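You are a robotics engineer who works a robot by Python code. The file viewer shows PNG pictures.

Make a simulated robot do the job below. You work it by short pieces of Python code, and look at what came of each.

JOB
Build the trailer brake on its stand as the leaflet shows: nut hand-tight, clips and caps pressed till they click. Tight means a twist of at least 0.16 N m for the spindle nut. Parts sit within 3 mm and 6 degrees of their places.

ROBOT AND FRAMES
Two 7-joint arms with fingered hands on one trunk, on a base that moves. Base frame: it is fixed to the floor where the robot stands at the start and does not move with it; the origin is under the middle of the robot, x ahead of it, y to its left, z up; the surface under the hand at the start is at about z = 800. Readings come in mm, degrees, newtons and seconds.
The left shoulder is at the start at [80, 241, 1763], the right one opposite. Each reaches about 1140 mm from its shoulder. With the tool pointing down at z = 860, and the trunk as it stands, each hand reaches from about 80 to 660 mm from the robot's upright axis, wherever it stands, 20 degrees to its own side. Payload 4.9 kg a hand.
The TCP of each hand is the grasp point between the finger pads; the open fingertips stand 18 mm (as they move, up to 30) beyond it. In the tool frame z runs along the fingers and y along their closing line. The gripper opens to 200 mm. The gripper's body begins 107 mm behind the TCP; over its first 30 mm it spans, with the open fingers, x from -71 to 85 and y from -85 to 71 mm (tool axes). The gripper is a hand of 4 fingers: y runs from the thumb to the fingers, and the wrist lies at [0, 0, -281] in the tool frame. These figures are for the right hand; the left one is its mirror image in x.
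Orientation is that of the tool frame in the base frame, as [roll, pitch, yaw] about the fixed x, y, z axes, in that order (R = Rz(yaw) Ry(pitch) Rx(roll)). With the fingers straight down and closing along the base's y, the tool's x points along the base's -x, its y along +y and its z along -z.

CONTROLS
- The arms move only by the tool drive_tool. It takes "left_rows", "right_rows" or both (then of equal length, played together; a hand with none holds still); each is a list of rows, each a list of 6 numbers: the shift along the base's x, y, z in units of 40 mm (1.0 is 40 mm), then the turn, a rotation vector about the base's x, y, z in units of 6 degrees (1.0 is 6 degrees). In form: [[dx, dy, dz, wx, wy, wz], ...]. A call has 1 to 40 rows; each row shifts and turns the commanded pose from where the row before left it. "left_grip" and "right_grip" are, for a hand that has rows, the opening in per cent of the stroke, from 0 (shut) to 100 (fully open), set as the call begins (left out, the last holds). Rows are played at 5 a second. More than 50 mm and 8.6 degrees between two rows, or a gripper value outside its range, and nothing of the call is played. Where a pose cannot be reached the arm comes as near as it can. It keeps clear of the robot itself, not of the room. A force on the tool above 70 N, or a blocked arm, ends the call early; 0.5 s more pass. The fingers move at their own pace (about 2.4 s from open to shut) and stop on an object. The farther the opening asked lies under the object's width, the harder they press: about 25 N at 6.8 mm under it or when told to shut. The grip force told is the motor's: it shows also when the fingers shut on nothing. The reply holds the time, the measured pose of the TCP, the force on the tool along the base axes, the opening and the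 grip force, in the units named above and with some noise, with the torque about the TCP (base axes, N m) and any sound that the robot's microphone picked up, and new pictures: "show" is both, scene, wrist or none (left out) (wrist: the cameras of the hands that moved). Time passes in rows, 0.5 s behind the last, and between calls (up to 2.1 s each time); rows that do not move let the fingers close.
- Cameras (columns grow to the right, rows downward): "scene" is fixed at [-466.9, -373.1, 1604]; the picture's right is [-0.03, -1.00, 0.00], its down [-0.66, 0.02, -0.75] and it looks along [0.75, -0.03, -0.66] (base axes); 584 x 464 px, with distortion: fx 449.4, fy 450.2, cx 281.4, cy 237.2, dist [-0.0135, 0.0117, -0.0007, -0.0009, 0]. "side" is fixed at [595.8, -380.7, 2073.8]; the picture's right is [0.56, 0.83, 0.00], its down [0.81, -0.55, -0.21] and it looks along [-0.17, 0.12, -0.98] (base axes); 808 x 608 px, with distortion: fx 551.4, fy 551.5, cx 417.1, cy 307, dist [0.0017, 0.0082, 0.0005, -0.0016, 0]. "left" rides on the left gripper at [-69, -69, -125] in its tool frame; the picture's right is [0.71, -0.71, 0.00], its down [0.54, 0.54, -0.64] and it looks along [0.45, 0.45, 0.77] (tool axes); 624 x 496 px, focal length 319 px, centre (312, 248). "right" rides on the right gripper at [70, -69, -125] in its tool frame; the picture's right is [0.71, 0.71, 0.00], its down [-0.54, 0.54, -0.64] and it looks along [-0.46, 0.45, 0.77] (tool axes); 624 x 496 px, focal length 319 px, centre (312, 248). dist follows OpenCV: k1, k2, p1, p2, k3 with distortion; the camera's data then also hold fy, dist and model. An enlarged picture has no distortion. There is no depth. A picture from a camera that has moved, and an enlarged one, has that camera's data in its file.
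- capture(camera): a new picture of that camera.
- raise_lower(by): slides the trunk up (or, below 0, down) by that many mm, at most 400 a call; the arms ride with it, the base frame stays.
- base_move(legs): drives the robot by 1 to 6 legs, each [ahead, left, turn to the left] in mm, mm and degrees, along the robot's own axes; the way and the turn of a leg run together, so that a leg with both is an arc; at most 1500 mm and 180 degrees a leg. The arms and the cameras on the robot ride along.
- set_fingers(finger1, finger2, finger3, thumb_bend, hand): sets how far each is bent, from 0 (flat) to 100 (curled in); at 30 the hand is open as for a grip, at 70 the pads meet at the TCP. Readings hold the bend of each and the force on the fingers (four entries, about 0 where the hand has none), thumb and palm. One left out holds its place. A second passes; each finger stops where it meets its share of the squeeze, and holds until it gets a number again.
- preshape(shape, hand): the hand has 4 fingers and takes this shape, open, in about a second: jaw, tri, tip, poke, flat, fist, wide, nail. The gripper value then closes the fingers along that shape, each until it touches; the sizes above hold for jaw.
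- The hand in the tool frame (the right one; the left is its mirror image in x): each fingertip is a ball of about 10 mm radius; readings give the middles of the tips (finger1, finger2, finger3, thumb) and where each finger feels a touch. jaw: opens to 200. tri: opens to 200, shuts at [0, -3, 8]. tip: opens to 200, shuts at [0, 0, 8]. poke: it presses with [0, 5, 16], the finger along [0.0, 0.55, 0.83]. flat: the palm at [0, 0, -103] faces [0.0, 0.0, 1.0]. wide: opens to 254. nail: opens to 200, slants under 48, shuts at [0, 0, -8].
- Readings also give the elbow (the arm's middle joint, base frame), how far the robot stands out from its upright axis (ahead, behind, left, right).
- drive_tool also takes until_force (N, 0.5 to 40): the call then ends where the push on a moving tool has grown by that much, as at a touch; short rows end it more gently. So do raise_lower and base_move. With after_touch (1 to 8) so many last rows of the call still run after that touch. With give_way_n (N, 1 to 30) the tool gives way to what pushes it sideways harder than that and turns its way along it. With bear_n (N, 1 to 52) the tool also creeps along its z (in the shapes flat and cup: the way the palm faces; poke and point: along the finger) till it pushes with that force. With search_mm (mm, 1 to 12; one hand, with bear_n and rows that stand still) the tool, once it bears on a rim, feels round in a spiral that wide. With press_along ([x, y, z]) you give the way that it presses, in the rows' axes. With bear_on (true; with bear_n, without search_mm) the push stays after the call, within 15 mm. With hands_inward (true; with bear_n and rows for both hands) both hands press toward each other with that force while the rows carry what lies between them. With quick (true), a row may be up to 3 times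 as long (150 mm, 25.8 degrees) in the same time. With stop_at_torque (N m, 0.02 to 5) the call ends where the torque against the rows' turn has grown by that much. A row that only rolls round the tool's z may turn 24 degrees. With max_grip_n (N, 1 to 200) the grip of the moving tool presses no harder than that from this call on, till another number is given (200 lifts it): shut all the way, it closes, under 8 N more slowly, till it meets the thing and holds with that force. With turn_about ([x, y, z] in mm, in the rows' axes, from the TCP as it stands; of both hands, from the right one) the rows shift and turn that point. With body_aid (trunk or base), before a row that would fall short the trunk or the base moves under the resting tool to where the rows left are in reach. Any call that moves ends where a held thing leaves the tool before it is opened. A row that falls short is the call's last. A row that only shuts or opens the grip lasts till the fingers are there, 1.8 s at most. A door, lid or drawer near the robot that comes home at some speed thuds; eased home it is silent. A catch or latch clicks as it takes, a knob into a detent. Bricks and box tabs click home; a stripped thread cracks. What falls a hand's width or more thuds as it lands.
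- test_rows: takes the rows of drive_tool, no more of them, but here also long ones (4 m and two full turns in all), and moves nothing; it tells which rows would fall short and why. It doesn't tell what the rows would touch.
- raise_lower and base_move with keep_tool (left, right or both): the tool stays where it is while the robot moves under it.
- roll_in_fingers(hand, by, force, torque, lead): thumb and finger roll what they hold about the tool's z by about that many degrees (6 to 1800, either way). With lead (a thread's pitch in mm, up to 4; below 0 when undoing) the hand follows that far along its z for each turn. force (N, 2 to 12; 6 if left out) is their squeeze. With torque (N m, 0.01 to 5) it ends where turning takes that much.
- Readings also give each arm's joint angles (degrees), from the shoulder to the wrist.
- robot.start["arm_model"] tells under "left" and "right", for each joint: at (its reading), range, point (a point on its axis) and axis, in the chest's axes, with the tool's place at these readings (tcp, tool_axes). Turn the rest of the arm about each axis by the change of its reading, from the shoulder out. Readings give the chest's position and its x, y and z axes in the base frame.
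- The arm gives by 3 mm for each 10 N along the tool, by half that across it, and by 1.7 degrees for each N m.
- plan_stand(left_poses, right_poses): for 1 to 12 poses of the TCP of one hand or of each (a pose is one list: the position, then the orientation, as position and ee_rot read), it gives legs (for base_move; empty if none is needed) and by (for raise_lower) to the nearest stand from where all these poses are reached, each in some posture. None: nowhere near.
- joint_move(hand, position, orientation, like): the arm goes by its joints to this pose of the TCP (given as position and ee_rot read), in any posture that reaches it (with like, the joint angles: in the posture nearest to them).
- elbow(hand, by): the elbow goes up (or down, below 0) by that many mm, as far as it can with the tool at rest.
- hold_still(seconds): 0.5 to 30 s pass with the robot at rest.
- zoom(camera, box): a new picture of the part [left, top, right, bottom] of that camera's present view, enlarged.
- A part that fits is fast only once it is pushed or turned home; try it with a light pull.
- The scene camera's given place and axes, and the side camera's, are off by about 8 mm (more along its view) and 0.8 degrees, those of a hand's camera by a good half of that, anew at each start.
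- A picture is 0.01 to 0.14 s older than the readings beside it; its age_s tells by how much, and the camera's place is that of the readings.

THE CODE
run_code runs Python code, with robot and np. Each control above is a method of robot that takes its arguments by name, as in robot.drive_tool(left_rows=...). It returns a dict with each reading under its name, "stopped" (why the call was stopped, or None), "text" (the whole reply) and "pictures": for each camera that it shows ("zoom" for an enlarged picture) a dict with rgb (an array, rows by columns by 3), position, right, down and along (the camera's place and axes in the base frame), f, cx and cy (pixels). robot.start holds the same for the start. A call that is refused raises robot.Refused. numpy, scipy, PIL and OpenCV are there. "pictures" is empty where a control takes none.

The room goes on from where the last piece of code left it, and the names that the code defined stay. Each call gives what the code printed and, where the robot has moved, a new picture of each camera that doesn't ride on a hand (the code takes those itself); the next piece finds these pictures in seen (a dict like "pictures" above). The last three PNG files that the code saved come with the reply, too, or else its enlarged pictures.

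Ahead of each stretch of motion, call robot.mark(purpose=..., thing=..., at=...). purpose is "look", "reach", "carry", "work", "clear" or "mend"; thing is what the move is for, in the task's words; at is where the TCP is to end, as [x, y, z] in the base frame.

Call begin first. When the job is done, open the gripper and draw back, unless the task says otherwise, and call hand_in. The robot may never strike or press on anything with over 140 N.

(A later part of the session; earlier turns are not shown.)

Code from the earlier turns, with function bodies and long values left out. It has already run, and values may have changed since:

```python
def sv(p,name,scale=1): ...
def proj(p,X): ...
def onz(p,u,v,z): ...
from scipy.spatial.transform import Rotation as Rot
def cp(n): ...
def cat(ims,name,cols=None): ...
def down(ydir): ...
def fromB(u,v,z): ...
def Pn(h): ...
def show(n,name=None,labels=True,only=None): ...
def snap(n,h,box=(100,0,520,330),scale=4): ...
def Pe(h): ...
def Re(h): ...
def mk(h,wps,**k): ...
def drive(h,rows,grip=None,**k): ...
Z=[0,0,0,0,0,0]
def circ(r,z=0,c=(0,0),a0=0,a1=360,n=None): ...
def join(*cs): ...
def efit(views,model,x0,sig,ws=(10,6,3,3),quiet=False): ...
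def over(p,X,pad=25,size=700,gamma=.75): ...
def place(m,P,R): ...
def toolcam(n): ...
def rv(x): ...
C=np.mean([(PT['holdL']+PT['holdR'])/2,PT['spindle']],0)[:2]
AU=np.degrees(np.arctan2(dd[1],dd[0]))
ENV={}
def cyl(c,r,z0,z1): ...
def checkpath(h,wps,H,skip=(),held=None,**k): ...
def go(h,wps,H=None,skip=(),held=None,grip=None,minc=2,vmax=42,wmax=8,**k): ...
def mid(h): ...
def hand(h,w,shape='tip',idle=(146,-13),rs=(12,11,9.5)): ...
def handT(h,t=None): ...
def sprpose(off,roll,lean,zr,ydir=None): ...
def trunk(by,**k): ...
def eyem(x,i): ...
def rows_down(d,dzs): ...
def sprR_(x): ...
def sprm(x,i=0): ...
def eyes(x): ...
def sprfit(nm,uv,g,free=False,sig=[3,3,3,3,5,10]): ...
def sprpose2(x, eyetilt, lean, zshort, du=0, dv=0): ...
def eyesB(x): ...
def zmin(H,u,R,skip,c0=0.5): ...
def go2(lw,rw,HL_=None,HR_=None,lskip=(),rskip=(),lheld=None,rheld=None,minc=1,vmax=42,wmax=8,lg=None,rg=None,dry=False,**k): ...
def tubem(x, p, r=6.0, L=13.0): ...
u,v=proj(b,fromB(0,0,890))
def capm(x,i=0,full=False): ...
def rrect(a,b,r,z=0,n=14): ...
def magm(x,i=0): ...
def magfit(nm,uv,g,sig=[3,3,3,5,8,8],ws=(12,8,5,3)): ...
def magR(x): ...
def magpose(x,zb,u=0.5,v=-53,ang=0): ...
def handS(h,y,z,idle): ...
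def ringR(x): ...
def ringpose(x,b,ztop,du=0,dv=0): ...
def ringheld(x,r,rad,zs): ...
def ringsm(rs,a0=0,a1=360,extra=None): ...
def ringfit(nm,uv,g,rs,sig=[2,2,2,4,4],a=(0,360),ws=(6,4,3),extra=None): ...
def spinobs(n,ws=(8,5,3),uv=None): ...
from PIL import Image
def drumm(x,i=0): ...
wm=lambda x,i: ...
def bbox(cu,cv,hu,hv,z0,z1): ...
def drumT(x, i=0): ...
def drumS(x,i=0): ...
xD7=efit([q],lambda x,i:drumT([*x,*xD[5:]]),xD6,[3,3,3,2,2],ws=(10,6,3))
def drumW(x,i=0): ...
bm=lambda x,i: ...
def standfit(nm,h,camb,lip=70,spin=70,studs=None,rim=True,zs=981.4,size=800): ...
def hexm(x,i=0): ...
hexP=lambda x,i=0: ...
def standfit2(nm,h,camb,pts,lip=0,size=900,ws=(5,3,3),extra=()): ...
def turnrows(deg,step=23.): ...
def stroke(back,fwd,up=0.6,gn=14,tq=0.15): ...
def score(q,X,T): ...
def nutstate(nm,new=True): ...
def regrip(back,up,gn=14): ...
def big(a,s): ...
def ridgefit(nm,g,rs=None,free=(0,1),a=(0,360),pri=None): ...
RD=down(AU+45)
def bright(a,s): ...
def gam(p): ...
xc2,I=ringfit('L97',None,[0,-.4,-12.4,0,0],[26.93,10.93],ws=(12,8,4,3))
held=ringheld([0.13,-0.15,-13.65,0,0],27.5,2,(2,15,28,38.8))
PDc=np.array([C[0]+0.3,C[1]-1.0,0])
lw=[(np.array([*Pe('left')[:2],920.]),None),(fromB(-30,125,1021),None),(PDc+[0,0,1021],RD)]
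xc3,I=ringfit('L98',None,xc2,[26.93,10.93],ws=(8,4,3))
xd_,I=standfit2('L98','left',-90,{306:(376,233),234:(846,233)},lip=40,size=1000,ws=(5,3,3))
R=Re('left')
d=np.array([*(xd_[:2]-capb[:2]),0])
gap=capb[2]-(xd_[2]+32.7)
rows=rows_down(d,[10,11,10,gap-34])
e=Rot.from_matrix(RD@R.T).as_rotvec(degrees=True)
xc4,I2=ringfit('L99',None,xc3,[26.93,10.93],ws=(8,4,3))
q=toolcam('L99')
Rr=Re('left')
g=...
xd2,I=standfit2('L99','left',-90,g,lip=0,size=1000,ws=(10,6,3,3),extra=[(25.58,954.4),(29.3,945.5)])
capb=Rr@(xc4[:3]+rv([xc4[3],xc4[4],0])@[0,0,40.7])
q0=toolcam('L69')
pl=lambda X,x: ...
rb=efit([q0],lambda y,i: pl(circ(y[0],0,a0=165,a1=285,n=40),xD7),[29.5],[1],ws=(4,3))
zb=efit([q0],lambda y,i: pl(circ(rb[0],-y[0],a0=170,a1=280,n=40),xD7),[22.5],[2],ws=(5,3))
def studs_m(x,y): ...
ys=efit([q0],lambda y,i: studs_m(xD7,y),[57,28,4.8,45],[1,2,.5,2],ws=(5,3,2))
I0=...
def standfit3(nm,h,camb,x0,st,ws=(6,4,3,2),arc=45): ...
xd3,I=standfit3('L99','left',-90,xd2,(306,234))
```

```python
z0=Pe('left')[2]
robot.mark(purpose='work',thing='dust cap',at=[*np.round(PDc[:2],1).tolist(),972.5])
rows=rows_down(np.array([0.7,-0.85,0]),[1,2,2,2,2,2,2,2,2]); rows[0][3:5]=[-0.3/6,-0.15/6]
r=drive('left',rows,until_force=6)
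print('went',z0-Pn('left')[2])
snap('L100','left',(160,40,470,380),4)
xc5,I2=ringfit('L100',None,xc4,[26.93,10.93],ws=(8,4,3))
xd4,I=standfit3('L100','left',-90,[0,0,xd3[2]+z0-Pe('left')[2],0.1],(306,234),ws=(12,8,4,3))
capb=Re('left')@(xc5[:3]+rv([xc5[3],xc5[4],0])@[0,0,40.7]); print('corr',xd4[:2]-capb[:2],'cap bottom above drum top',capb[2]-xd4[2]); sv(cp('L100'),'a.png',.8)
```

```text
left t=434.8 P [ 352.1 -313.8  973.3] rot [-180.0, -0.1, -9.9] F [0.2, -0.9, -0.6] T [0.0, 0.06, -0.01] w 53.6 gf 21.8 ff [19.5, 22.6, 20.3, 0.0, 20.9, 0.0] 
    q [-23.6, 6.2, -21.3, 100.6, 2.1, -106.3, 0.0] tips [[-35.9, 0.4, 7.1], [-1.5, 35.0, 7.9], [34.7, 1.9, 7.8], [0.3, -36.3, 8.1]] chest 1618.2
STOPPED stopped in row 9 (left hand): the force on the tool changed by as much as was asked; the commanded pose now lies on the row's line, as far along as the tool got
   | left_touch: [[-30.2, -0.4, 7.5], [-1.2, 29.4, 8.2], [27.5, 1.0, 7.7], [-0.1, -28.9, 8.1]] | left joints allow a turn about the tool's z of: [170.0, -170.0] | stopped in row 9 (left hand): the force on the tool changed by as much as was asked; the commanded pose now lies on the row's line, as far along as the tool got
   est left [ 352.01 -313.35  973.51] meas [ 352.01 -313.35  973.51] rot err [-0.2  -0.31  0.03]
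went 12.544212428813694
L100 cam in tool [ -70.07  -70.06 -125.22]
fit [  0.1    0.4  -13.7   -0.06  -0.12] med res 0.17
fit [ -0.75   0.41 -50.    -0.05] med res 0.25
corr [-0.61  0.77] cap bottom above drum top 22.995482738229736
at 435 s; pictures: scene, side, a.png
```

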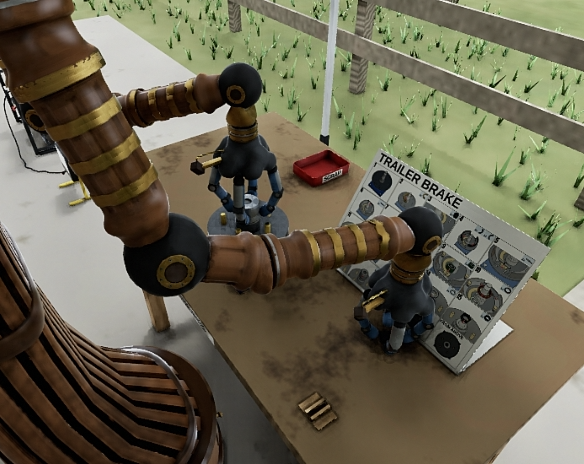

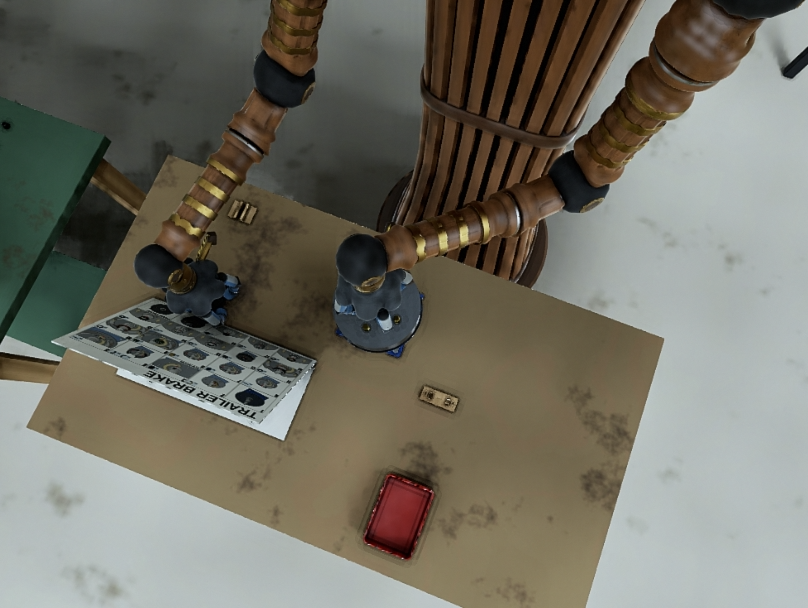

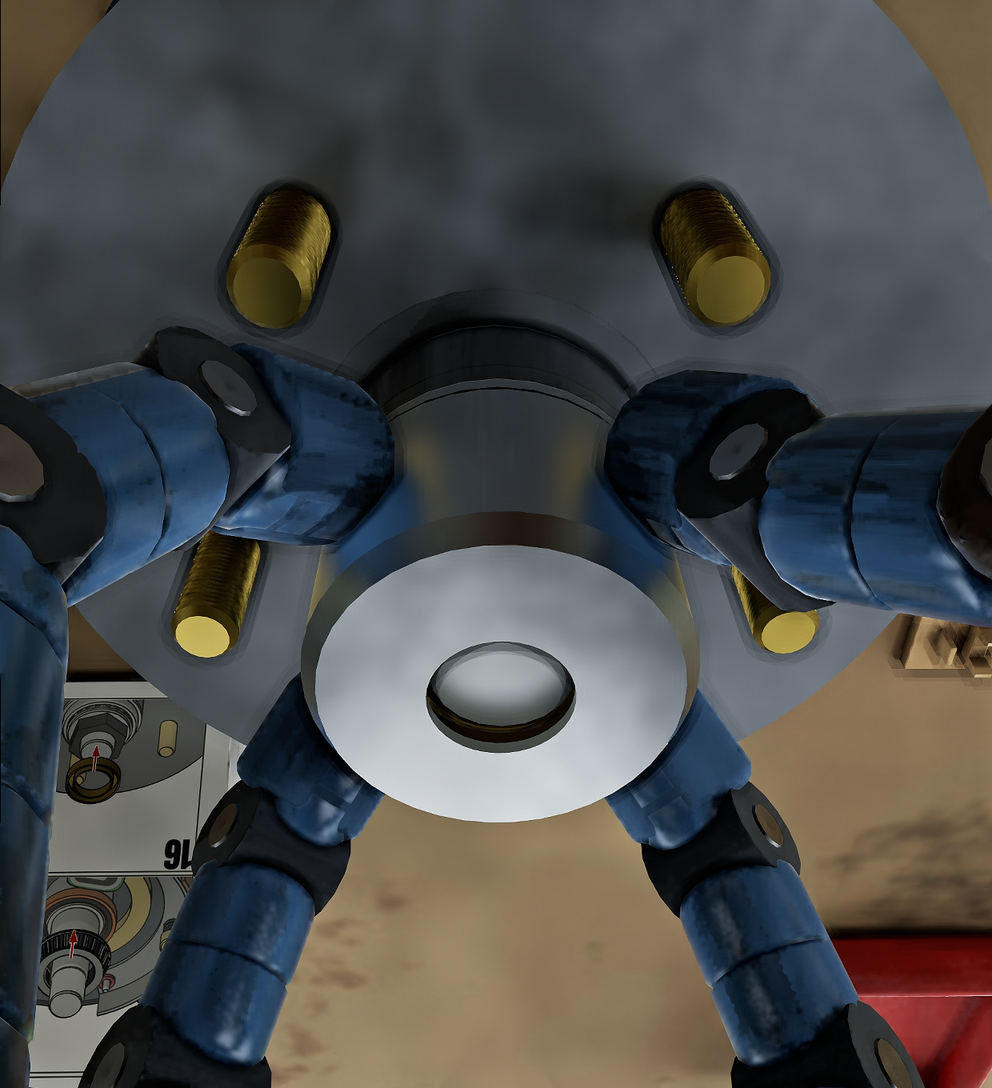

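```python
z0=Pe('left')[2]
rows=rows_down(np.array([-0.3,0.4,0]),[1.5]*9)
r=drive('left',rows,until_force=25)
print('went',z0-Pn('left')[2])
snap('L101','left',(160,40,470,380),4)
xc6,I2=ringfit('L101',None,xc5,[26.93,10.93],ws=(8,4,3))
xd5,I=standfit3('L101','left',-90,xd4,(306,234),ws=(12,8,4,3))
capb=Re('left')@(xc6[:3]+rv([xc6[3],xc6[4],0])@[0,0,40.7]); print('corr',xd5[:2]-capb[:2],'cap bottom above drum top',capb[2]-xd5[2]); sv(cp('L101'),'a.png',.8)
```

```text
left t=437.2 P [ 351.9 -313.2  971.3] rot [-179.9, -0.1, -9.9] F [-0.9, -1.2, 3.0] T [0.03, -0.06, -0.01] w 53.7 gf 22.0 ff [20.6, 23.1, 21.5, 0.1, 22.0, 0.0] 
    q [-23.7, 6.3, -21.3, 100.3, 2.1, -106.2, 0.0] tips [[-35.9, 0.4, 7.1], [-0.6, 35.3, 8.5], [34.7, 1.9, 7.8], [0.3, -36.3, 8.1]] chest 1618.0
STOPPED stopped in row 9 (left hand): the force on the tool changed by as much as was asked; the commanded pose now lies on the row's line, as far along as the tool got
   | left_touch: [[-29.9, -0.4, 6.6], [-0.5, 28.7, 8.4], [28.6, 1.7, 8.0], [0.0, -29.1, 7.9]] | left joints allow a turn about the tool's z of: [170.0, -170.0] | heard: snap | stopped in row 9 (left hand): the force on the tool changed by as much as was asked; the commanded pose now lies on the row's line, as far along as the tool got
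   est left [ 351.21 -312.97  971.43] meas [ 351.21 -312.97  971.43] rot err [-0.12 -0.3  -0.07]
went 2.2061858581811293
L101 cam in tool [ -70.79  -69.74 -125.1 ]
fit [  0.21   0.07 -14.01  -0.19  -0.24] med res 0.17
fit [ -0.82   0.61 -48.62  -0.07] med res 0.23
corr [-0.77  0.74] cap bottom above drum top 21.928251263647
at 437 s; pictures: scene, side, a.png
```

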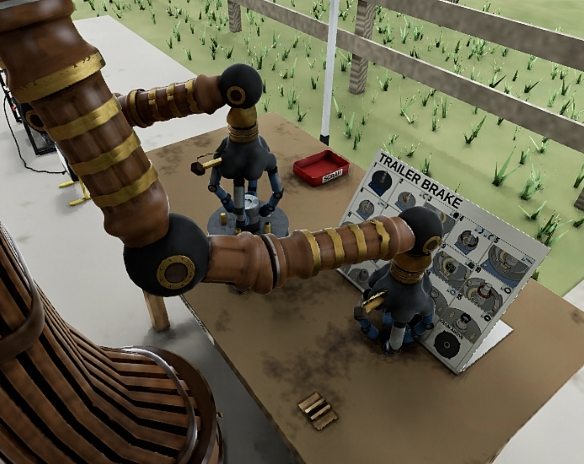

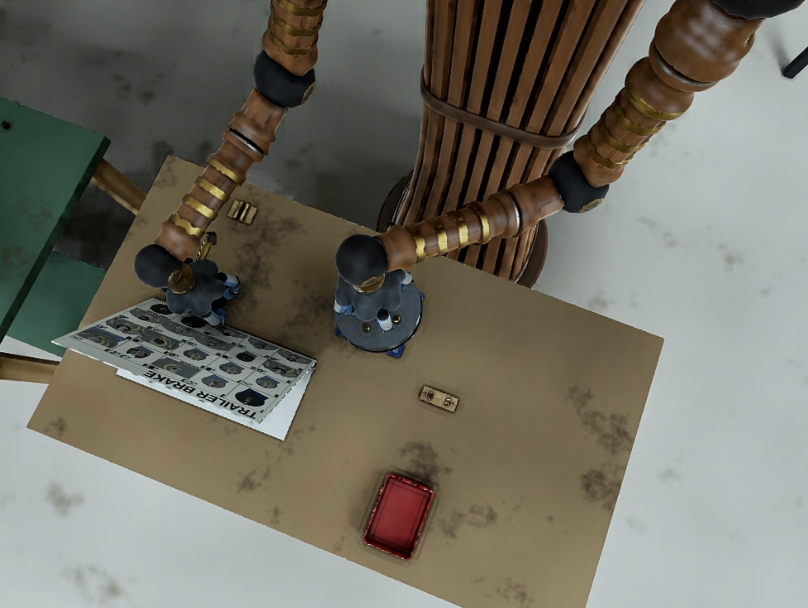

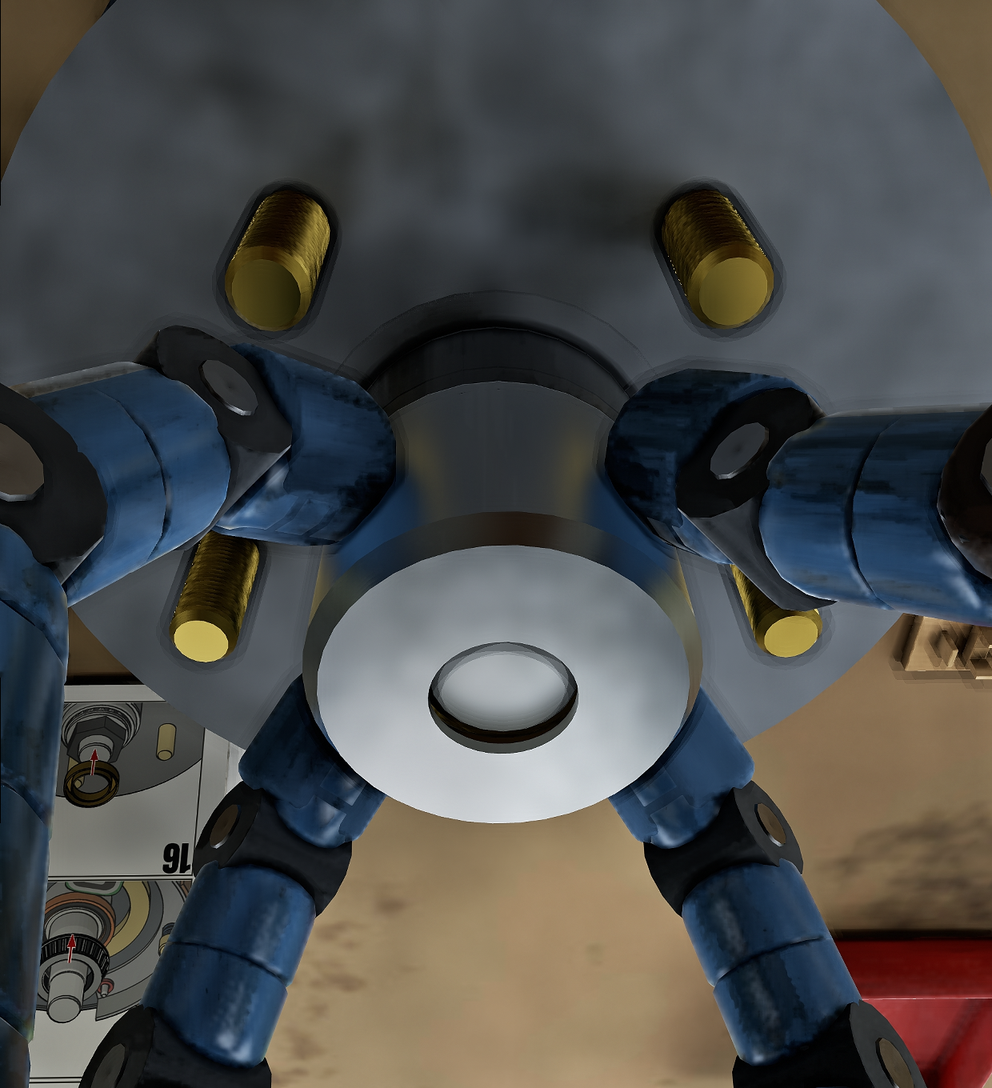

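```python
r=drive('left',rows_down(np.zeros(3),[-1,-1,-0.5]))
snap('L102','left',(160,40,470,380),4)
xc7,I2=ringfit('L102',None,xc6,[26.93,10.93],ws=(8,4,3))
xd6,I=standfit3('L102','left',-90,xd5,(306,234),ws=(8,4,3))
capb=Re('left')@(xc7[:3]+rv([xc7[3],xc7[4],0])@[0,0,40.7]); print('cap bottom above drum top',capb[2]-xd6[2])
qt=toolcam('R66'); qg=gam(qt); zt=Pe('right')[2]-810.5
xp=efit([qg],lambda x,i:circ(x[3],x[2],x[:2],n=60),[*onz(qt,(1308-874)*1.2,363*1.2,zt),13.4],[2,2,.5,.5],ws=(10,6,3))
over(qg,circ(xp[3],xp[2],xp[:2])[0],pad=80,size=600).save('a.png')
```

```text
left t=437.9 P [ 351.9 -313.1  971.6] rot [-179.9, -0.2, -9.9] F [-0.3, -4.1, -4.7] T [-0.04, -0.05, -0.02] w 53.3 gf 22.1 ff [19.8, 23.5, 20.9, 0.1, 20.4, 0.0] 
    q [-23.6, 6.2, -21.3, 100.5, 2.0, -106.2, 0.0] tips [[-35.9, 0.4, 7.1], [-0.6, 35.3, 8.5], [34.7, 1.9, 7.8], [0.3, -36.3, 8.1]] chest 1618.1
   | left_touch: [[-30.6, 0.1, 7.0], [-0.8, 28.6, 7.9], [29.8, 1.1, 8.6], [-0.3, -29.2, 7.9]] | left joints allow a turn about the tool's z of: [170.0, -170.0]
   est left [ 351.21 -312.91  972.99] meas [ 351.21 -312.83  971.73] rot err [-0.12 -0.35 -0.08]
L102 cam in tool [ -70.59  -69.84 -125.23]
fit [  0.27   0.24 -13.86  -0.18  -0.28] med res 0.18
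fit [ -0.73   0.71 -48.36   0.52] med res 0.32
cap bottom above drum top 21.51816481482873
fit [ 0.49  0.18 15.04 13.6 ] med res 0.51
at 438 s; pictures: scene, side, a.png
```

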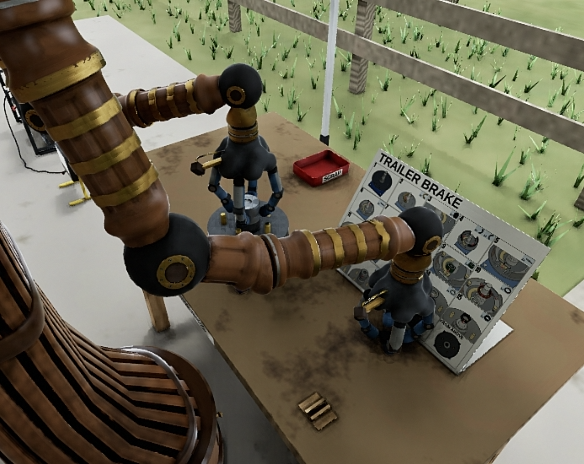

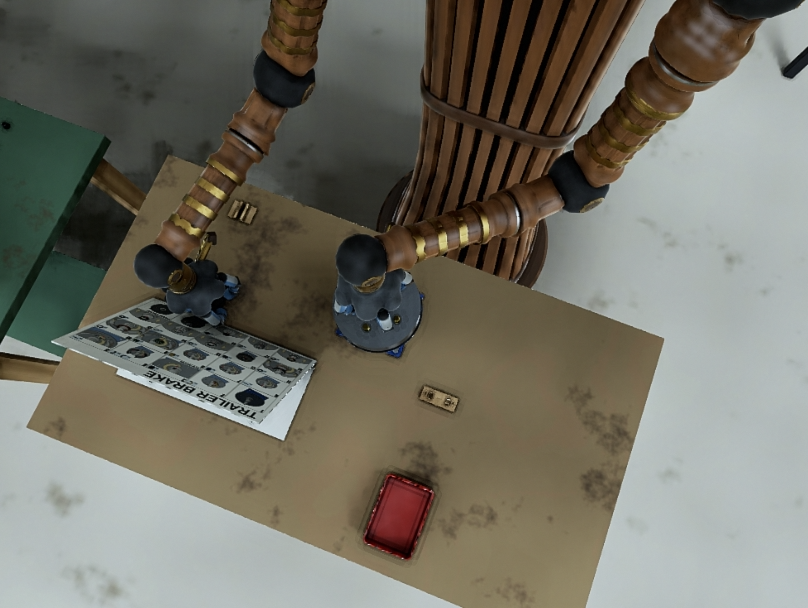

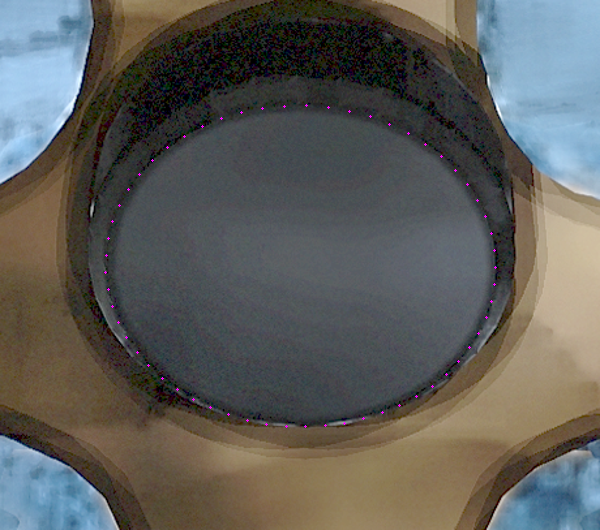

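```python
ENV['dust']=cyl(PDc,29.6,943,985)
robot.mark(purpose='clear',thing='dust cap',at=np.round(fromB(-300,-10,1000),1).tolist())
lw=[(np.array([*Pe('left')[:2],1032.]),None),(fromB(-100,-3,1018),None),(fromB(-300,-10,1000),None)]
checkpath('left',lw,hand('left',90,'jaw'))
rows=[Z]*2+mk('left',lw); t=robot.test_rows(left_rows=rows)['text']; print(t.split('\n')[0]); assert 'every row' in t
r=drive('left',rows,grip=45)
off=Re('right')@np.array([xp[0],xp[1]+.3,0])
robot.mark(purpose='reach',thing='plug',at=np.round([*(Pe('right')+off)[:2],818.5],1).tolist())
r=drive('right',rows_down(off,[2.5,2,1.5,1.5,1.5]),until_force=3)
snap('R67','right',(220,150,400,320),6); qg=gam(toolcam('R67'))
xp2=efit([qg],lambda x,i:circ(13.6,x[2],x[:2],n=60),[0,-.3,8.5],[1,1,2],ws=(14,8,4,3))
over(qg,circ(13.6,xp2[2],xp2[:2])[0],pad=250,size=800).save('a.png')
```

```text
path 11 rows [(4.4, 'drum', '-xn', 0), (14.2, 'dust', 'f2', 1), (22.9, 'obear', 'th', 0), (23.2, 'nut', 'th', 0)]
every row is in reach
left t=443.0 P [ 592.5 -132.4 1001. ] rot [-180.0, 0.0, -9.9] F [-0.1, 0.5, 0.0] T [0.02, 0.0, -0.01] w 90.1 gf 0.1 ff [0.0, 0.0, 0.0, 0.1, 0.1, 0.1] 
    q [-5.9, -11.1, -0.1, 122.2, -0.1, -110.9, -39.4] tips [[-53.3, -0.6, 7.8], [-0.2, 55.4, 8.5], [53.7, 1.0, 8.7], [0.1, -54.3, 8.1]] chest 1618.3
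   | left joints allow a turn about the tool's z of: [140.0, -220.0]
   est left [ 592.1  -132.34 1000.03] meas [ 592.2  -132.42 1000.05] rot err [-0.19 -0.22 -0.01]
right t=444.6 P [ 110.  -614.6  819.5] rot [-180.0, -0.2, 79.9] F [-0.3, -0.2, 0.8] T [0.01, 0.0, 0.03] w 42.3 gf 0.0 ff [0.1, 0.0, 0.0, 0.0, 0.0, 0.0] 
    q [73.8, 16.2, -63.6, 75.1, 14.7, -82.7, -57.5] tips [[30.6, 0.3, 7.5], [-0.1, 31.1, 7.8], [-31.2, 0.2, 8.3], [0.2, -32.0, 8.5]] chest 1618.2
STOPPED stopped in row 5 (right hand): the force on the tool changed by as much as was asked; the commanded pose now lies on the row's line, as far along as the tool got
   | right joints allow a turn about the tool's z of: [240.0, -160.0] | stopped in row 5 (right hand): the force on the tool changed by as much as was asked; the commanded pose now lies on the row's line, as far along as the tool got
   est right [ 110.99 -614.25  819.58] meas [ 110.99 -614.25  819.58] rot err [ 0.19 -0.07  0.02]
R67 cam in tool [  70.36  -67.61 -125.06]
fit [-0.49 -0.92  9.73] med res 0.75
at 445 s; pictures: scene, side, a.png
```

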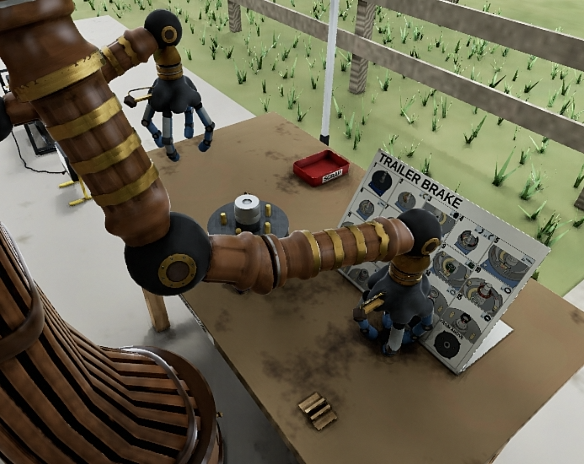

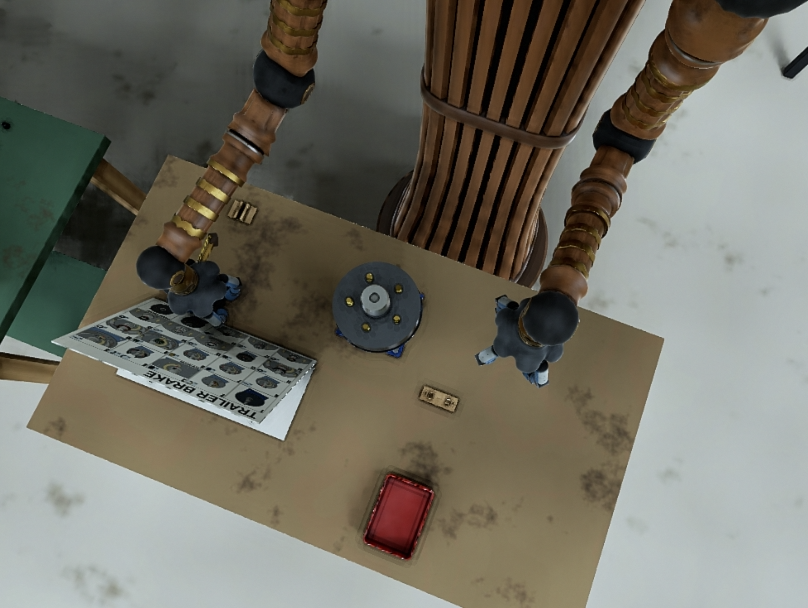

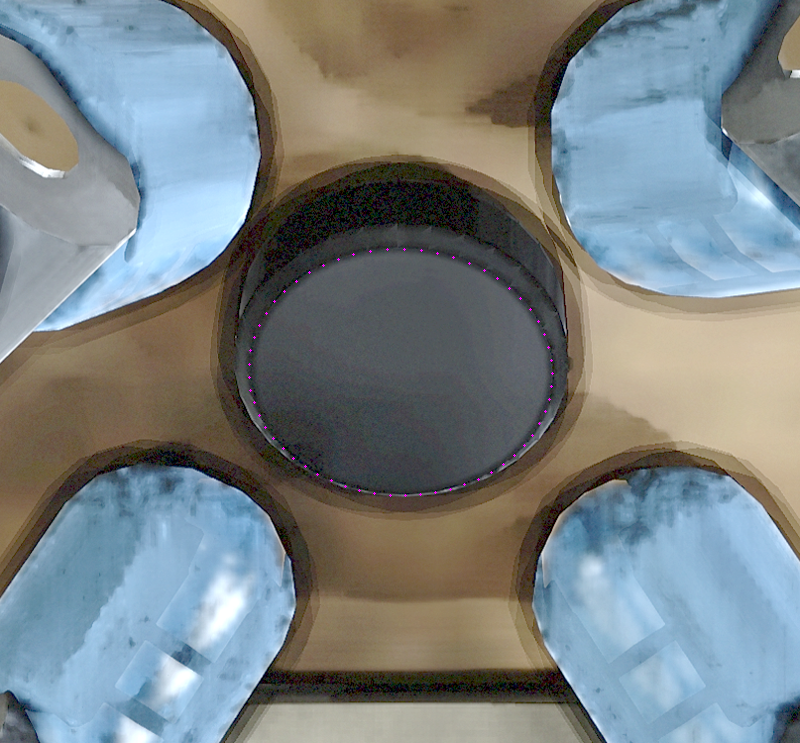

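```python
off=Re('right')@np.array([-0.4,-0.4,0])
r=drive('right',[[off[0]/40,off[1]/40,0,0,0,0]]+[Z]*3,grip=0,max_grip_n=6,bear_n=4)
robot.mark(purpose='carry',thing='plug',at=[*np.round(PDc[:2],1).tolist(),1003.0])
r=drive('right',rows_down(np.zeros(3),[-3,-4,-6]))
snap('R68','right',(220,150,400,320),6); qg=gam(toolcam('R68'))
xp3=efit([qg],lambda x,i:place(circ(13.6,0,n=60),x[:3],rv([x[3],x[4],0])),[0,-.3,9.5,0,0],[1,1,2,3,3],ws=(14,8,4,3))
over(qg,place(circ(13.6,0,n=60),xp3[:3],rv([xp3[3],xp3[4],0]))[0],pad=250,size=800).save('a.png')
```

```text
right t=446.3 P [ 108.7 -615.4  820.3] rot [179.9, -0.2, 79.9] F [0.2, 0.9, 4.0] T [0.0, -0.05, 0.02] w 22.6 gf 6.3 ff [6.0, 10.9, 5.2, 0.0, 8.5, 0.0] 
    q [73.9, 16.2, -63.6, 75.1, 14.8, -82.6, -57.7] tips [[23.4, 0.3, 8.1], [0.0, 23.0, 8.0], [-21.1, -0.3, 7.5], [-0.2, -20.5, 7.9]] chest 1618.3
   | left_mean force: [0.02, -0.09, -0.15] | right_mean force: [0.43, 0.61, 3.27] | right_touch: [[16.1, -0.1, 10.0], [-0.3, 17.2, 13.2], [-13.2, -0.3, 10.2], [-0.5, -14.1, 9.5]] | right joints allow a turn about the tool's z of: [240.0, -160.0]
   est right [ 109.4  -614.55  819.84] meas [ 109.4  -614.55  819.84] rot err [ 0.13 -0.17  0.03]
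right t=447.3 P [ 109.5 -613.9  830.8] rot [-180.0, -0.2, 79.9] F [0.8, 0.0, 0.4] T [-0.03, -0.01, -0.02] w 22.6 gf 5.8 ff [5.6, 7.6, 5.1, 0.1, 7.9, 0.0] 
    q [74.6, 15.7, -63.5, 77.1, 14.2, -84.5, -57.9] tips [[23.4, 0.3, 8.1], [-1.1, 22.9, 9.5], [-21.1, -0.3, 7.5], [-0.2, -20.5, 7.9]] chest 1618.2
   | right_touch: [[15.2, 0.0, 10.4], [-1.5, 14.8, 9.6], [-14.5, 1.2, 10.1], [0.0, -14.2, 9.9]] | right joints allow a turn about the tool's z of: [240.0, -160.0]
   est right [ 109.8  -613.81  830.46] meas [ 109.8  -613.81  830.46] rot err [ 0.15 -0.05  0.06]
R68 cam in tool [  69.72  -68.92 -124.16]
fit [ 0.98 -1.36  6.39 -4.21  4.8 ] med res 0.38
at 447 s; pictures: scene, side, a.png
```

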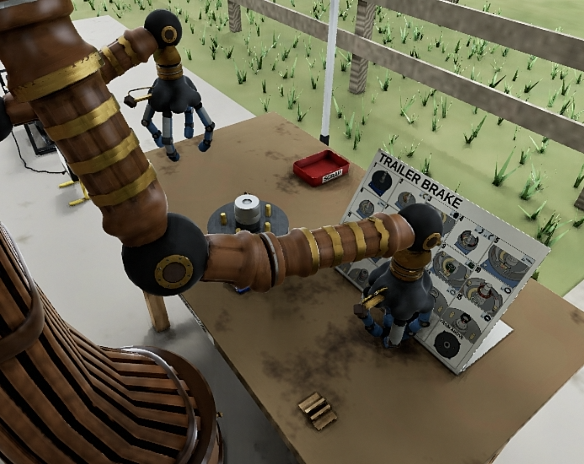

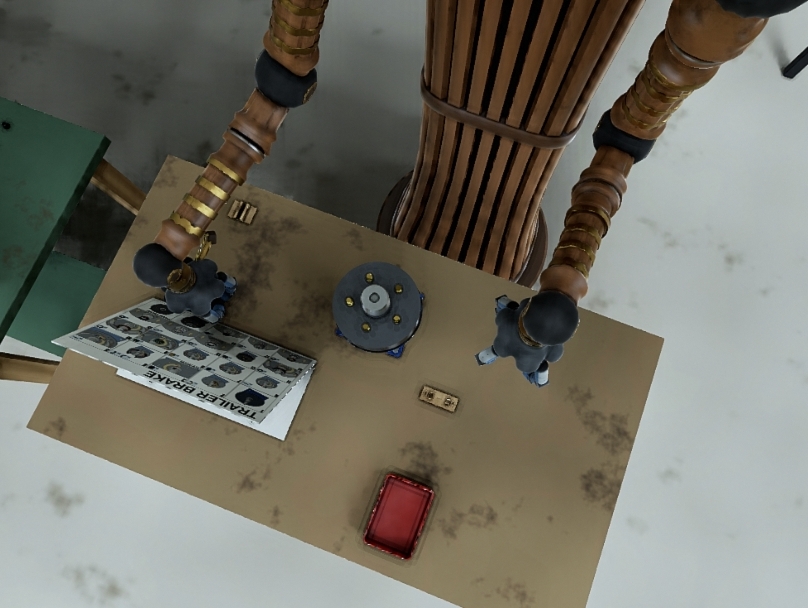

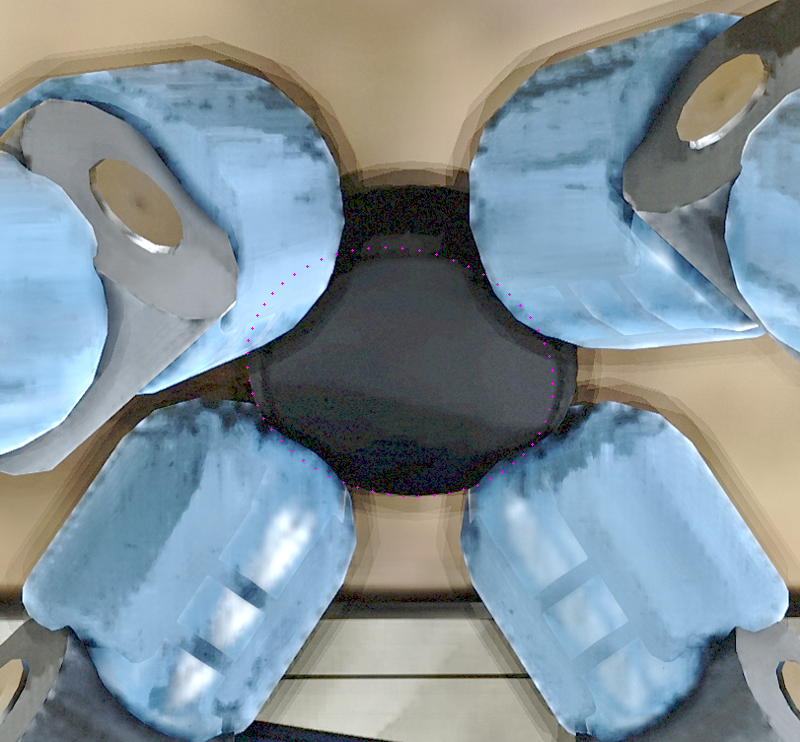

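```python
ENV.pop('plug'); RP=down(AU+135); pT=np.array([0.5,0.3,9.0]); held=ringheld([*pT,0,0],13,2,(2,8))
PP=PDc-(RP@pT)*[1,1,0]
rw=[(fromB(371,95,890),None),(fromB(130,25,1028),None),(PP+[0,0,1028],RP)]
r=go('right',rw,handT('right'),held=held,minc=8,vmax=34)
snap('R69','right',(160,40,470,360),4); snap('R69b','right',(250,150,380,290),6)
show('R69','a.png',only=['spindle']); sv(gam(cp('R69b')),'b.png')
```

```text
path 17 rows [(11.2, 'table', 'f2n', 0), (17.9, 'leaflet', 'f2', 0), (21.0, 'dust', 'f2n', 14), (25.0, 'spindle', 'f2n', 15)]
right t=451.9 P [ 349.3 -314.1 1030.2] rot [-180.0, -0.2, 79.9] F [0.1, -0.1, 0.1] T [-0.02, -0.04, 0.04] w 21.7 gf 6.1 ff [5.4, 7.4, 4.8, 0.0, 6.7, 0.0] 
    q [67.4, -27.6, -68.8, 121.4, -27.0, -108.5, -54.7] tips [[23.4, -0.3, 9.1], [-0.2, 21.9, 9.1], [-21.1, -0.3, 7.5], [-0.2, -20.5, 7.9]] chest 1618.1
   | right_touch: [[14.5, -0.5, 11.3], [-0.8, 15.3, 10.8], [-13.5, 0.1, 10.1], [1.0, -14.2, 10.6]] | right joints allow a turn about the tool's z of: [260.0, -140.0]
   est right [ 350.29 -313.83 1029.42] meas [ 349.95 -313.98 1029.86] rot err [ 0.07 -0.08  0.01]
R69 cam in tool [  70.34  -68.32 -123.86]
R69b cam in tool [  70.34  -68.32 -123.86]
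at 452 s; pictures: scene, side, a.png, b.png
```

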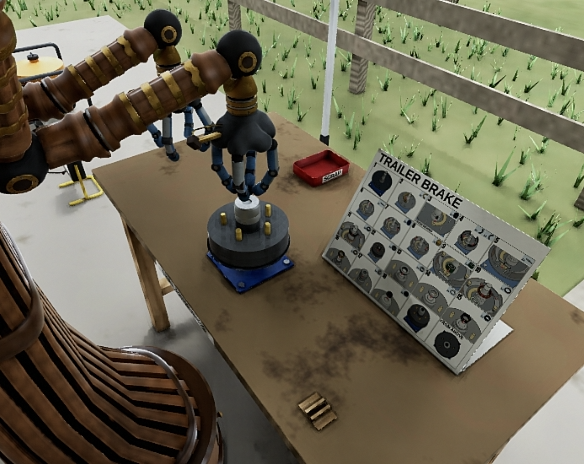

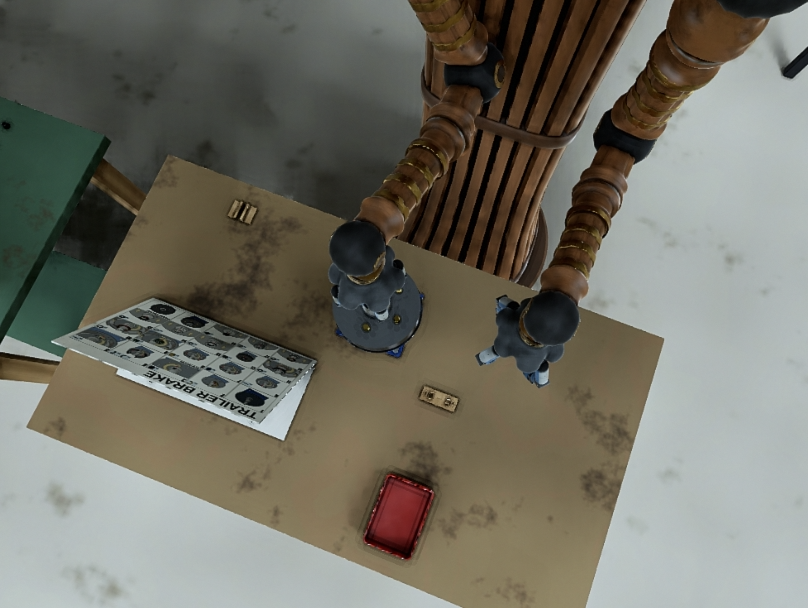

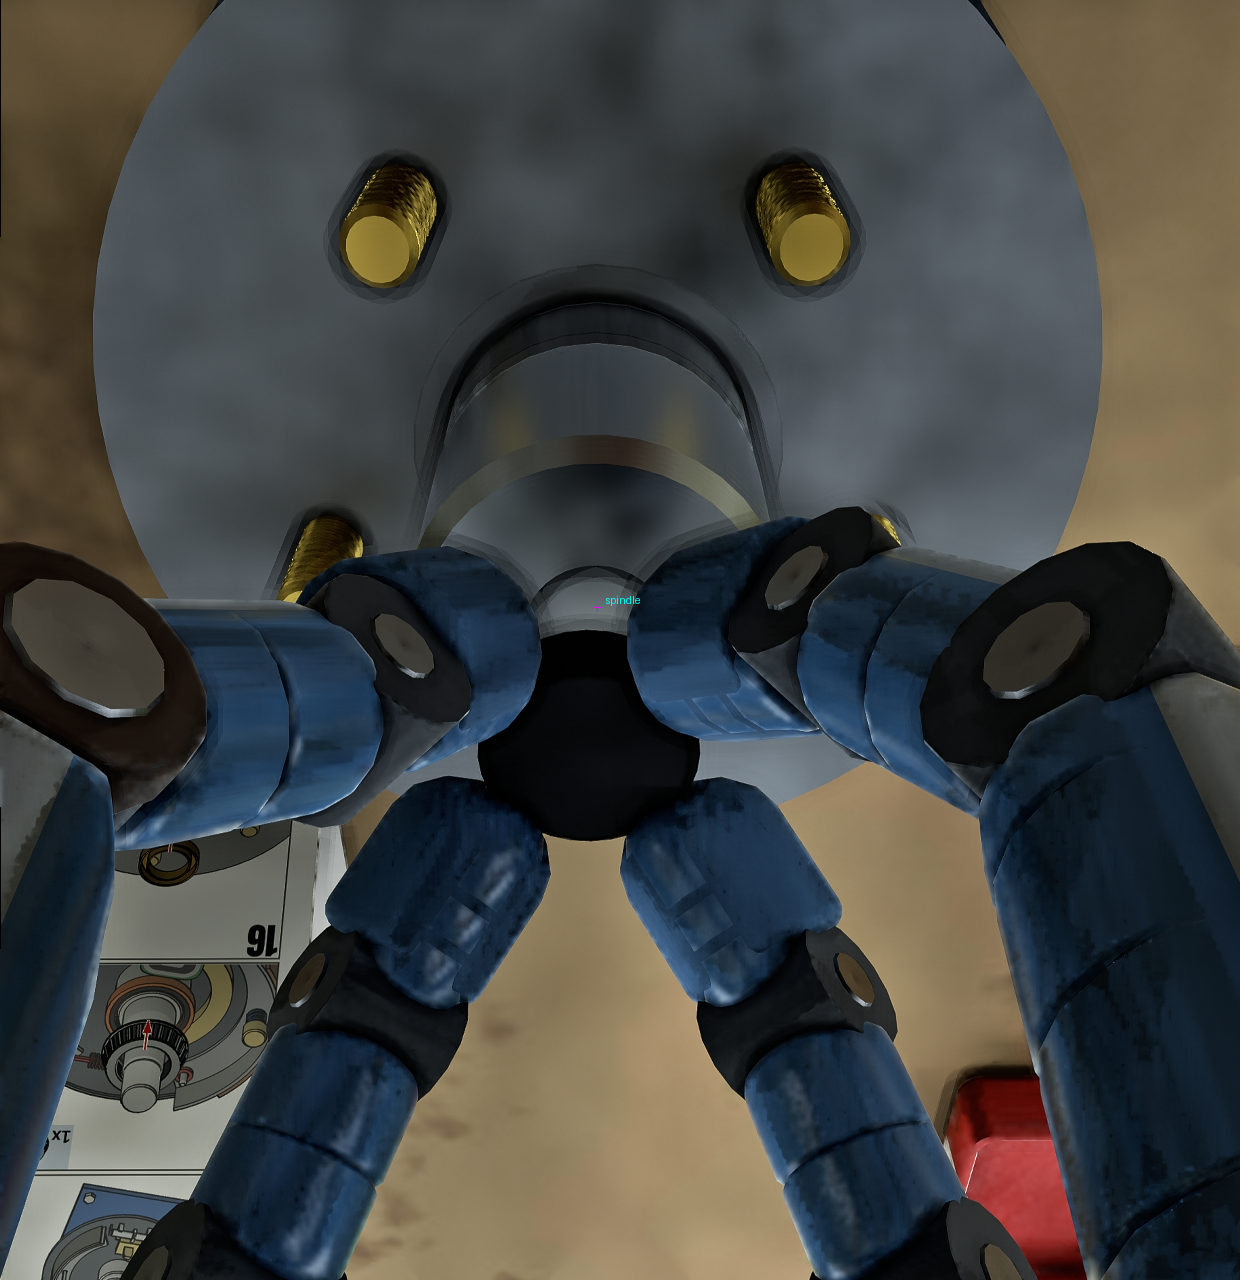

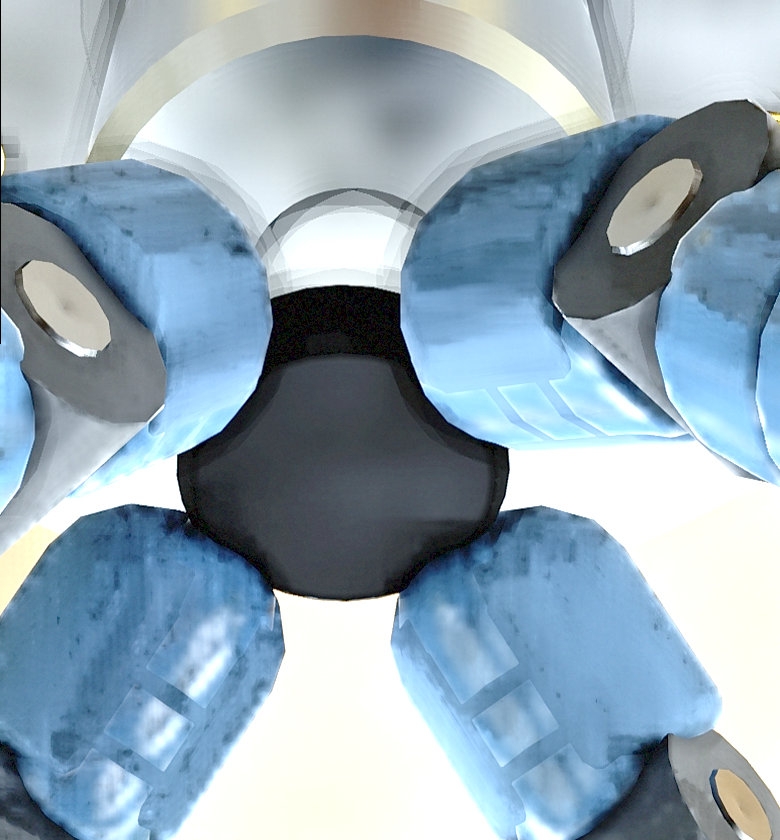

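```python
qb=toolcam('R69b')
def plugm(x,i=0):
    return place(join(circ(15,2.3,a0=25,a1=60,n=12),circ(15,2.3,a0=205,a1=240,n=12),circ(15,x[3],a0=298,a1=332,n=14),circ(13.5,0,a0=298,a1=332,n=14),circ(13.7,0,a0=118,a1=152,n=14)),x[:3],np.eye(3))
xp4=efit([gam(qb)],plugm,[0.5,0.3,9,10],[1,1,1,1],ws=(10,6,3))
xd7,I=standfit3('R69','right',-90,[*(PDc[:2]-Pe('right')[:2]),921.7-Pe('right')[2],0],(306,234),ws=(14,10,6,4,3))
q=toolcam('R69'); R=Re('right'); ca=AU-90
def capm(x,i=0):
    X,T=join(circ(26.93,0,a0=ca-55,a1=ca+55,n=40),circ(29.55,-3.85,a0=ca-55,a1=ca+55,n=40),circ(10.93,0,a0=ca-50,a1=ca+50,n=20)); return (X+x[:3])@R,T@R
xcap=efit([q],capm,[xd7[0],xd7[1],xd7[2]+63],[1.5,1.5,.7],ws=(10,6,3))
print('plug',R@xp4[:3],'corr',xcap[:2]-(R@xp4[:3])[:2],'gap',-xcap[2]-xp4[2]-xp4[3])
snap('SC22','scene',(int(u-30),int(v-75),int(u+30),int(v-10)),6)
cat([over(gam(qb),plugm(xp4)[0],size=600),over(q,capm(xcap)[0],size=700),Image.fromarray(gam(cp('SC22'))['rgb']).resize((540,585))],'a.png')
```

```text
fit [0.24 0.73 9.64 8.67] med res 0.21
fit [   0.87    1.09 -107.38    0.07] med res 0.19
fit [  1.59   0.2  -44.92] med res 0.02
plug [ 0.76  0.11 -9.64] corr [0.83 0.09] gap 26.605773583644922
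at 452 s; pictures: a.png
```

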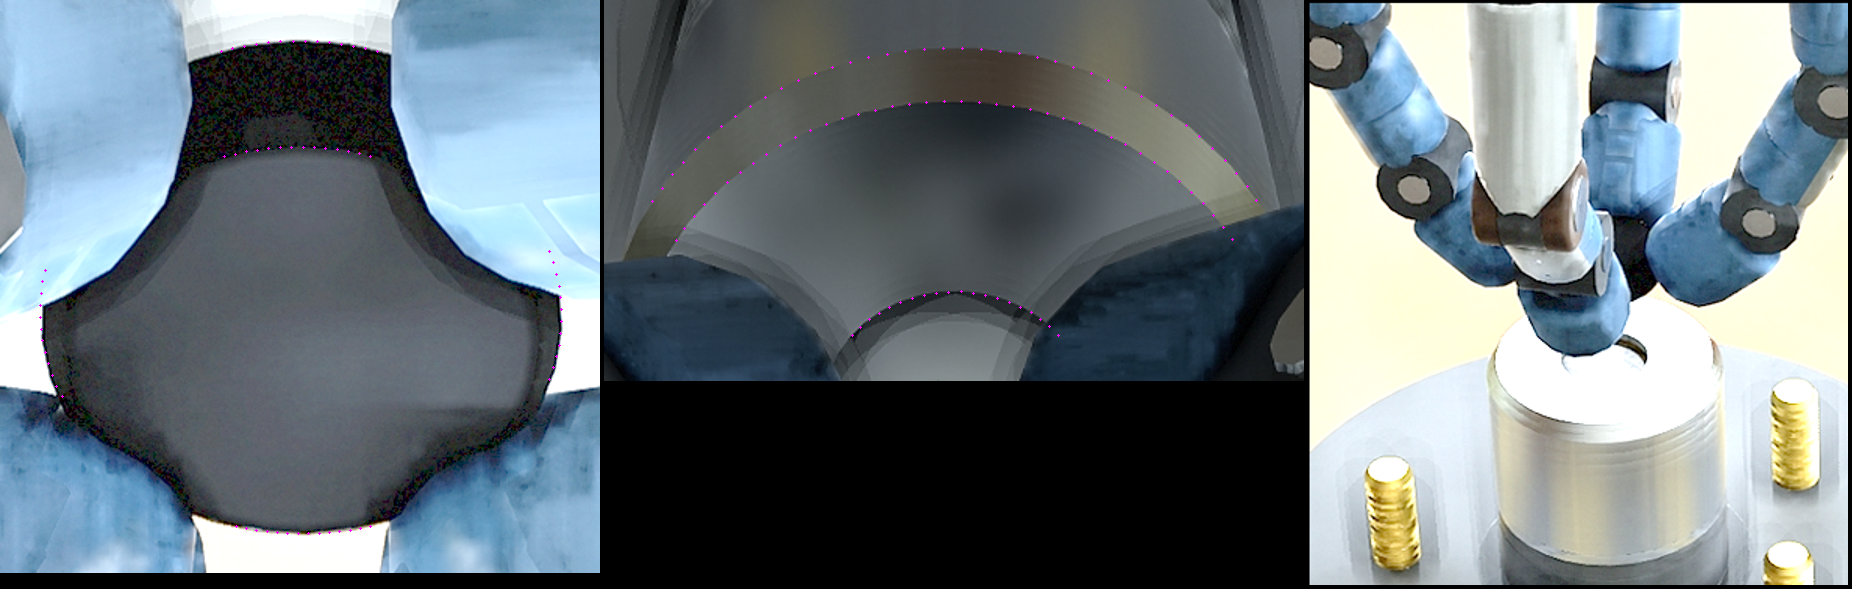

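```python
r=drive('right',rows_down(np.array([0.8,0.1,0]),[8,8,5]),until_force=2)
snap('R70','right',(160,40,470,360),4); snap('R70b','right',(250,150,380,290),6); qb=toolcam('R70b')
xp5=efit([gam(qb)],plugm,xp4,[1,1,1,.3],ws=(8,5,3))
xd8,I=standfit3('R70','right',-90,xd7+[-.8,-.1,21,0],(306,234),ws=(10,6,4,3))
q=toolcam('R70'); R=Re('right')
def capm2(x,i=0):
    X,T=join(circ(26.93,0,a0=ca-20,a1=ca+20,n=30),circ(29.55,-3.85,a0=ca-25,a1=ca+25,n=30)); return (X+x[:3])@R,T@R
pred=xd8[:3]+(xcap-xd7[:3]); xcap2=efit([q],capm2,pred,[.5,.5,.3],ws=(6,4,3))
d=np.array([*((xcap2[:2]+pred[:2])/2-(R@xp5[:3])[:2]),0]); print('pred',pred,'plug',R@xp5[:3],'corr',d,'gap',-xcap2[2]-xp5[2]-xp5[3])
assert np.linalg.norm(d)<2
z0=Pe('right')[2]
r=drive('right',rows_down(d,[1,1.5,1.5,1.5,1.5,1.5]),until_force=4)
print('went',z0-Pn('right')[2])
snap('R71','right',(160,40,470,360),4); snap('R71b','right',(250,150,380,290),6); qb=toolcam('R71b')
xp6=efit([gam(qb)],plugm,xp5,[1,1,1,.3],ws=(8,5,3))
xd9,I=standfit3('R71','right',-90,xd8+[-d[0],-d[1],z0-Pe('right')[2],0],(306,234),ws=(10,6,4,3))
pred=xd9[:3]+(xcap-xd7[:3]); print('corr',pred[:2]-(Re('right')@xp6[:3])[:2],'gap',-pred[2]-xp6[2]-xp6[3])
cat([gam(cp('R70b'))['rgb'],gam(cp('R71b'))['rgb']],'a.png')
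```

```text
right t=453.2 P [ 351.4 -313.7 1007.8] rot [-179.9, -0.2, 79.9] F [0.4, -0.5, 0.3] T [0.0, -0.02, -0.01] w 22.3 gf 5.8 ff [5.3, 8.4, 3.8, 0.1, 7.9, 0.0] 
    q [66.3, -27.6, -66.7, 118.9, -26.1, -105.5, -54.2] tips [[22.2, 0.2, 7.1], [-0.2, 21.9, 9.1], [-21.1, -0.3, 7.5], [0.1, -22.3, 8.8]] chest 1618.1
   | right_touch: [[15.3, 0.0, 10.1], [-0.3, 14.2, 9.6], [-13.8, -0.4, 9.8], [-0.1, -14.1, 10.4]] | right joints allow a turn about the tool's z of: [260.0, -140.0]
   est right [ 351.04 -313.85 1008.48] meas [ 350.98 -314.   1008.55] rot err [ 0.14 -0.02  0.09]
R70 cam in tool [  68.66  -70.57 -126.14]
R70b cam in tool [  68.66  -70.57 -126.14]
fit [0.04 0.5  9.3  8.83] med res 0.18
fit [ -0.05   1.4  -86.28   0.03] med res 0.25
fit [  0.8    0.48 -23.78] med res 0.05
pred [  0.67   0.51 -23.81] plug [ 0.5  -0.05 -9.3 ] corr [0.23 0.54 0.  ] gap 5.644777921326096
right t=454.5 P [ 349.6 -313.1 1005.8] rot [-179.9, -0.2, 79.9] F [0.3, 0.5, 1.1] T [0.0, 0.02, -0.03] w 22.0 gf 6.7 ff [5.3, 8.1, 4.1, 0.1, 9.3, 0.0] 
    q [66.0, -27.6, -66.4, 118.7, -26.0, -105.3, -54.1] tips [[22.2, 0.2, 7.1], [-0.2, 21.9, 9.1], [-21.1, -0.3, 7.5], [0.1, -22.3, 8.8]] chest 1618.1
STOPPED stopped in row 4 (right hand): the force on the tool changed by as much as was asked; the commanded pose now lies on the row's line, as far along as the tool got
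   | right_touch: [[15.6, -0.1, 10.4], [-0.2, 14.7, 9.7], [-14.1, -0.1, 10.3], [-0.3, -15.5, 12.2]] | right joints allow a turn about the tool's z of: [260.0, -140.0] | stopped in row 4 (right hand): the force on the tool changed by as much as was asked; the commanded pose now lies on the row's line, as far along as the tool got
   est right [ 350.82 -313.03 1006.13] meas [ 350.82 -313.03 1006.13] rot err [0.19 0.04 0.07]
went 2.6795099078502744
R71 cam in tool [  69.88  -67.13 -125.54]
R71b cam in tool [  69.88  -67.13 -125.54]
fit [ 0.93 -0.11  8.01  8.5 ] med res 0.20
fit [  0.39   1.07 -83.79   0.05] med res 0.22
corr [ 1.05 -0.76] gap 4.8153027981652645
at 455 s; pictures: scene, side, a.png
```

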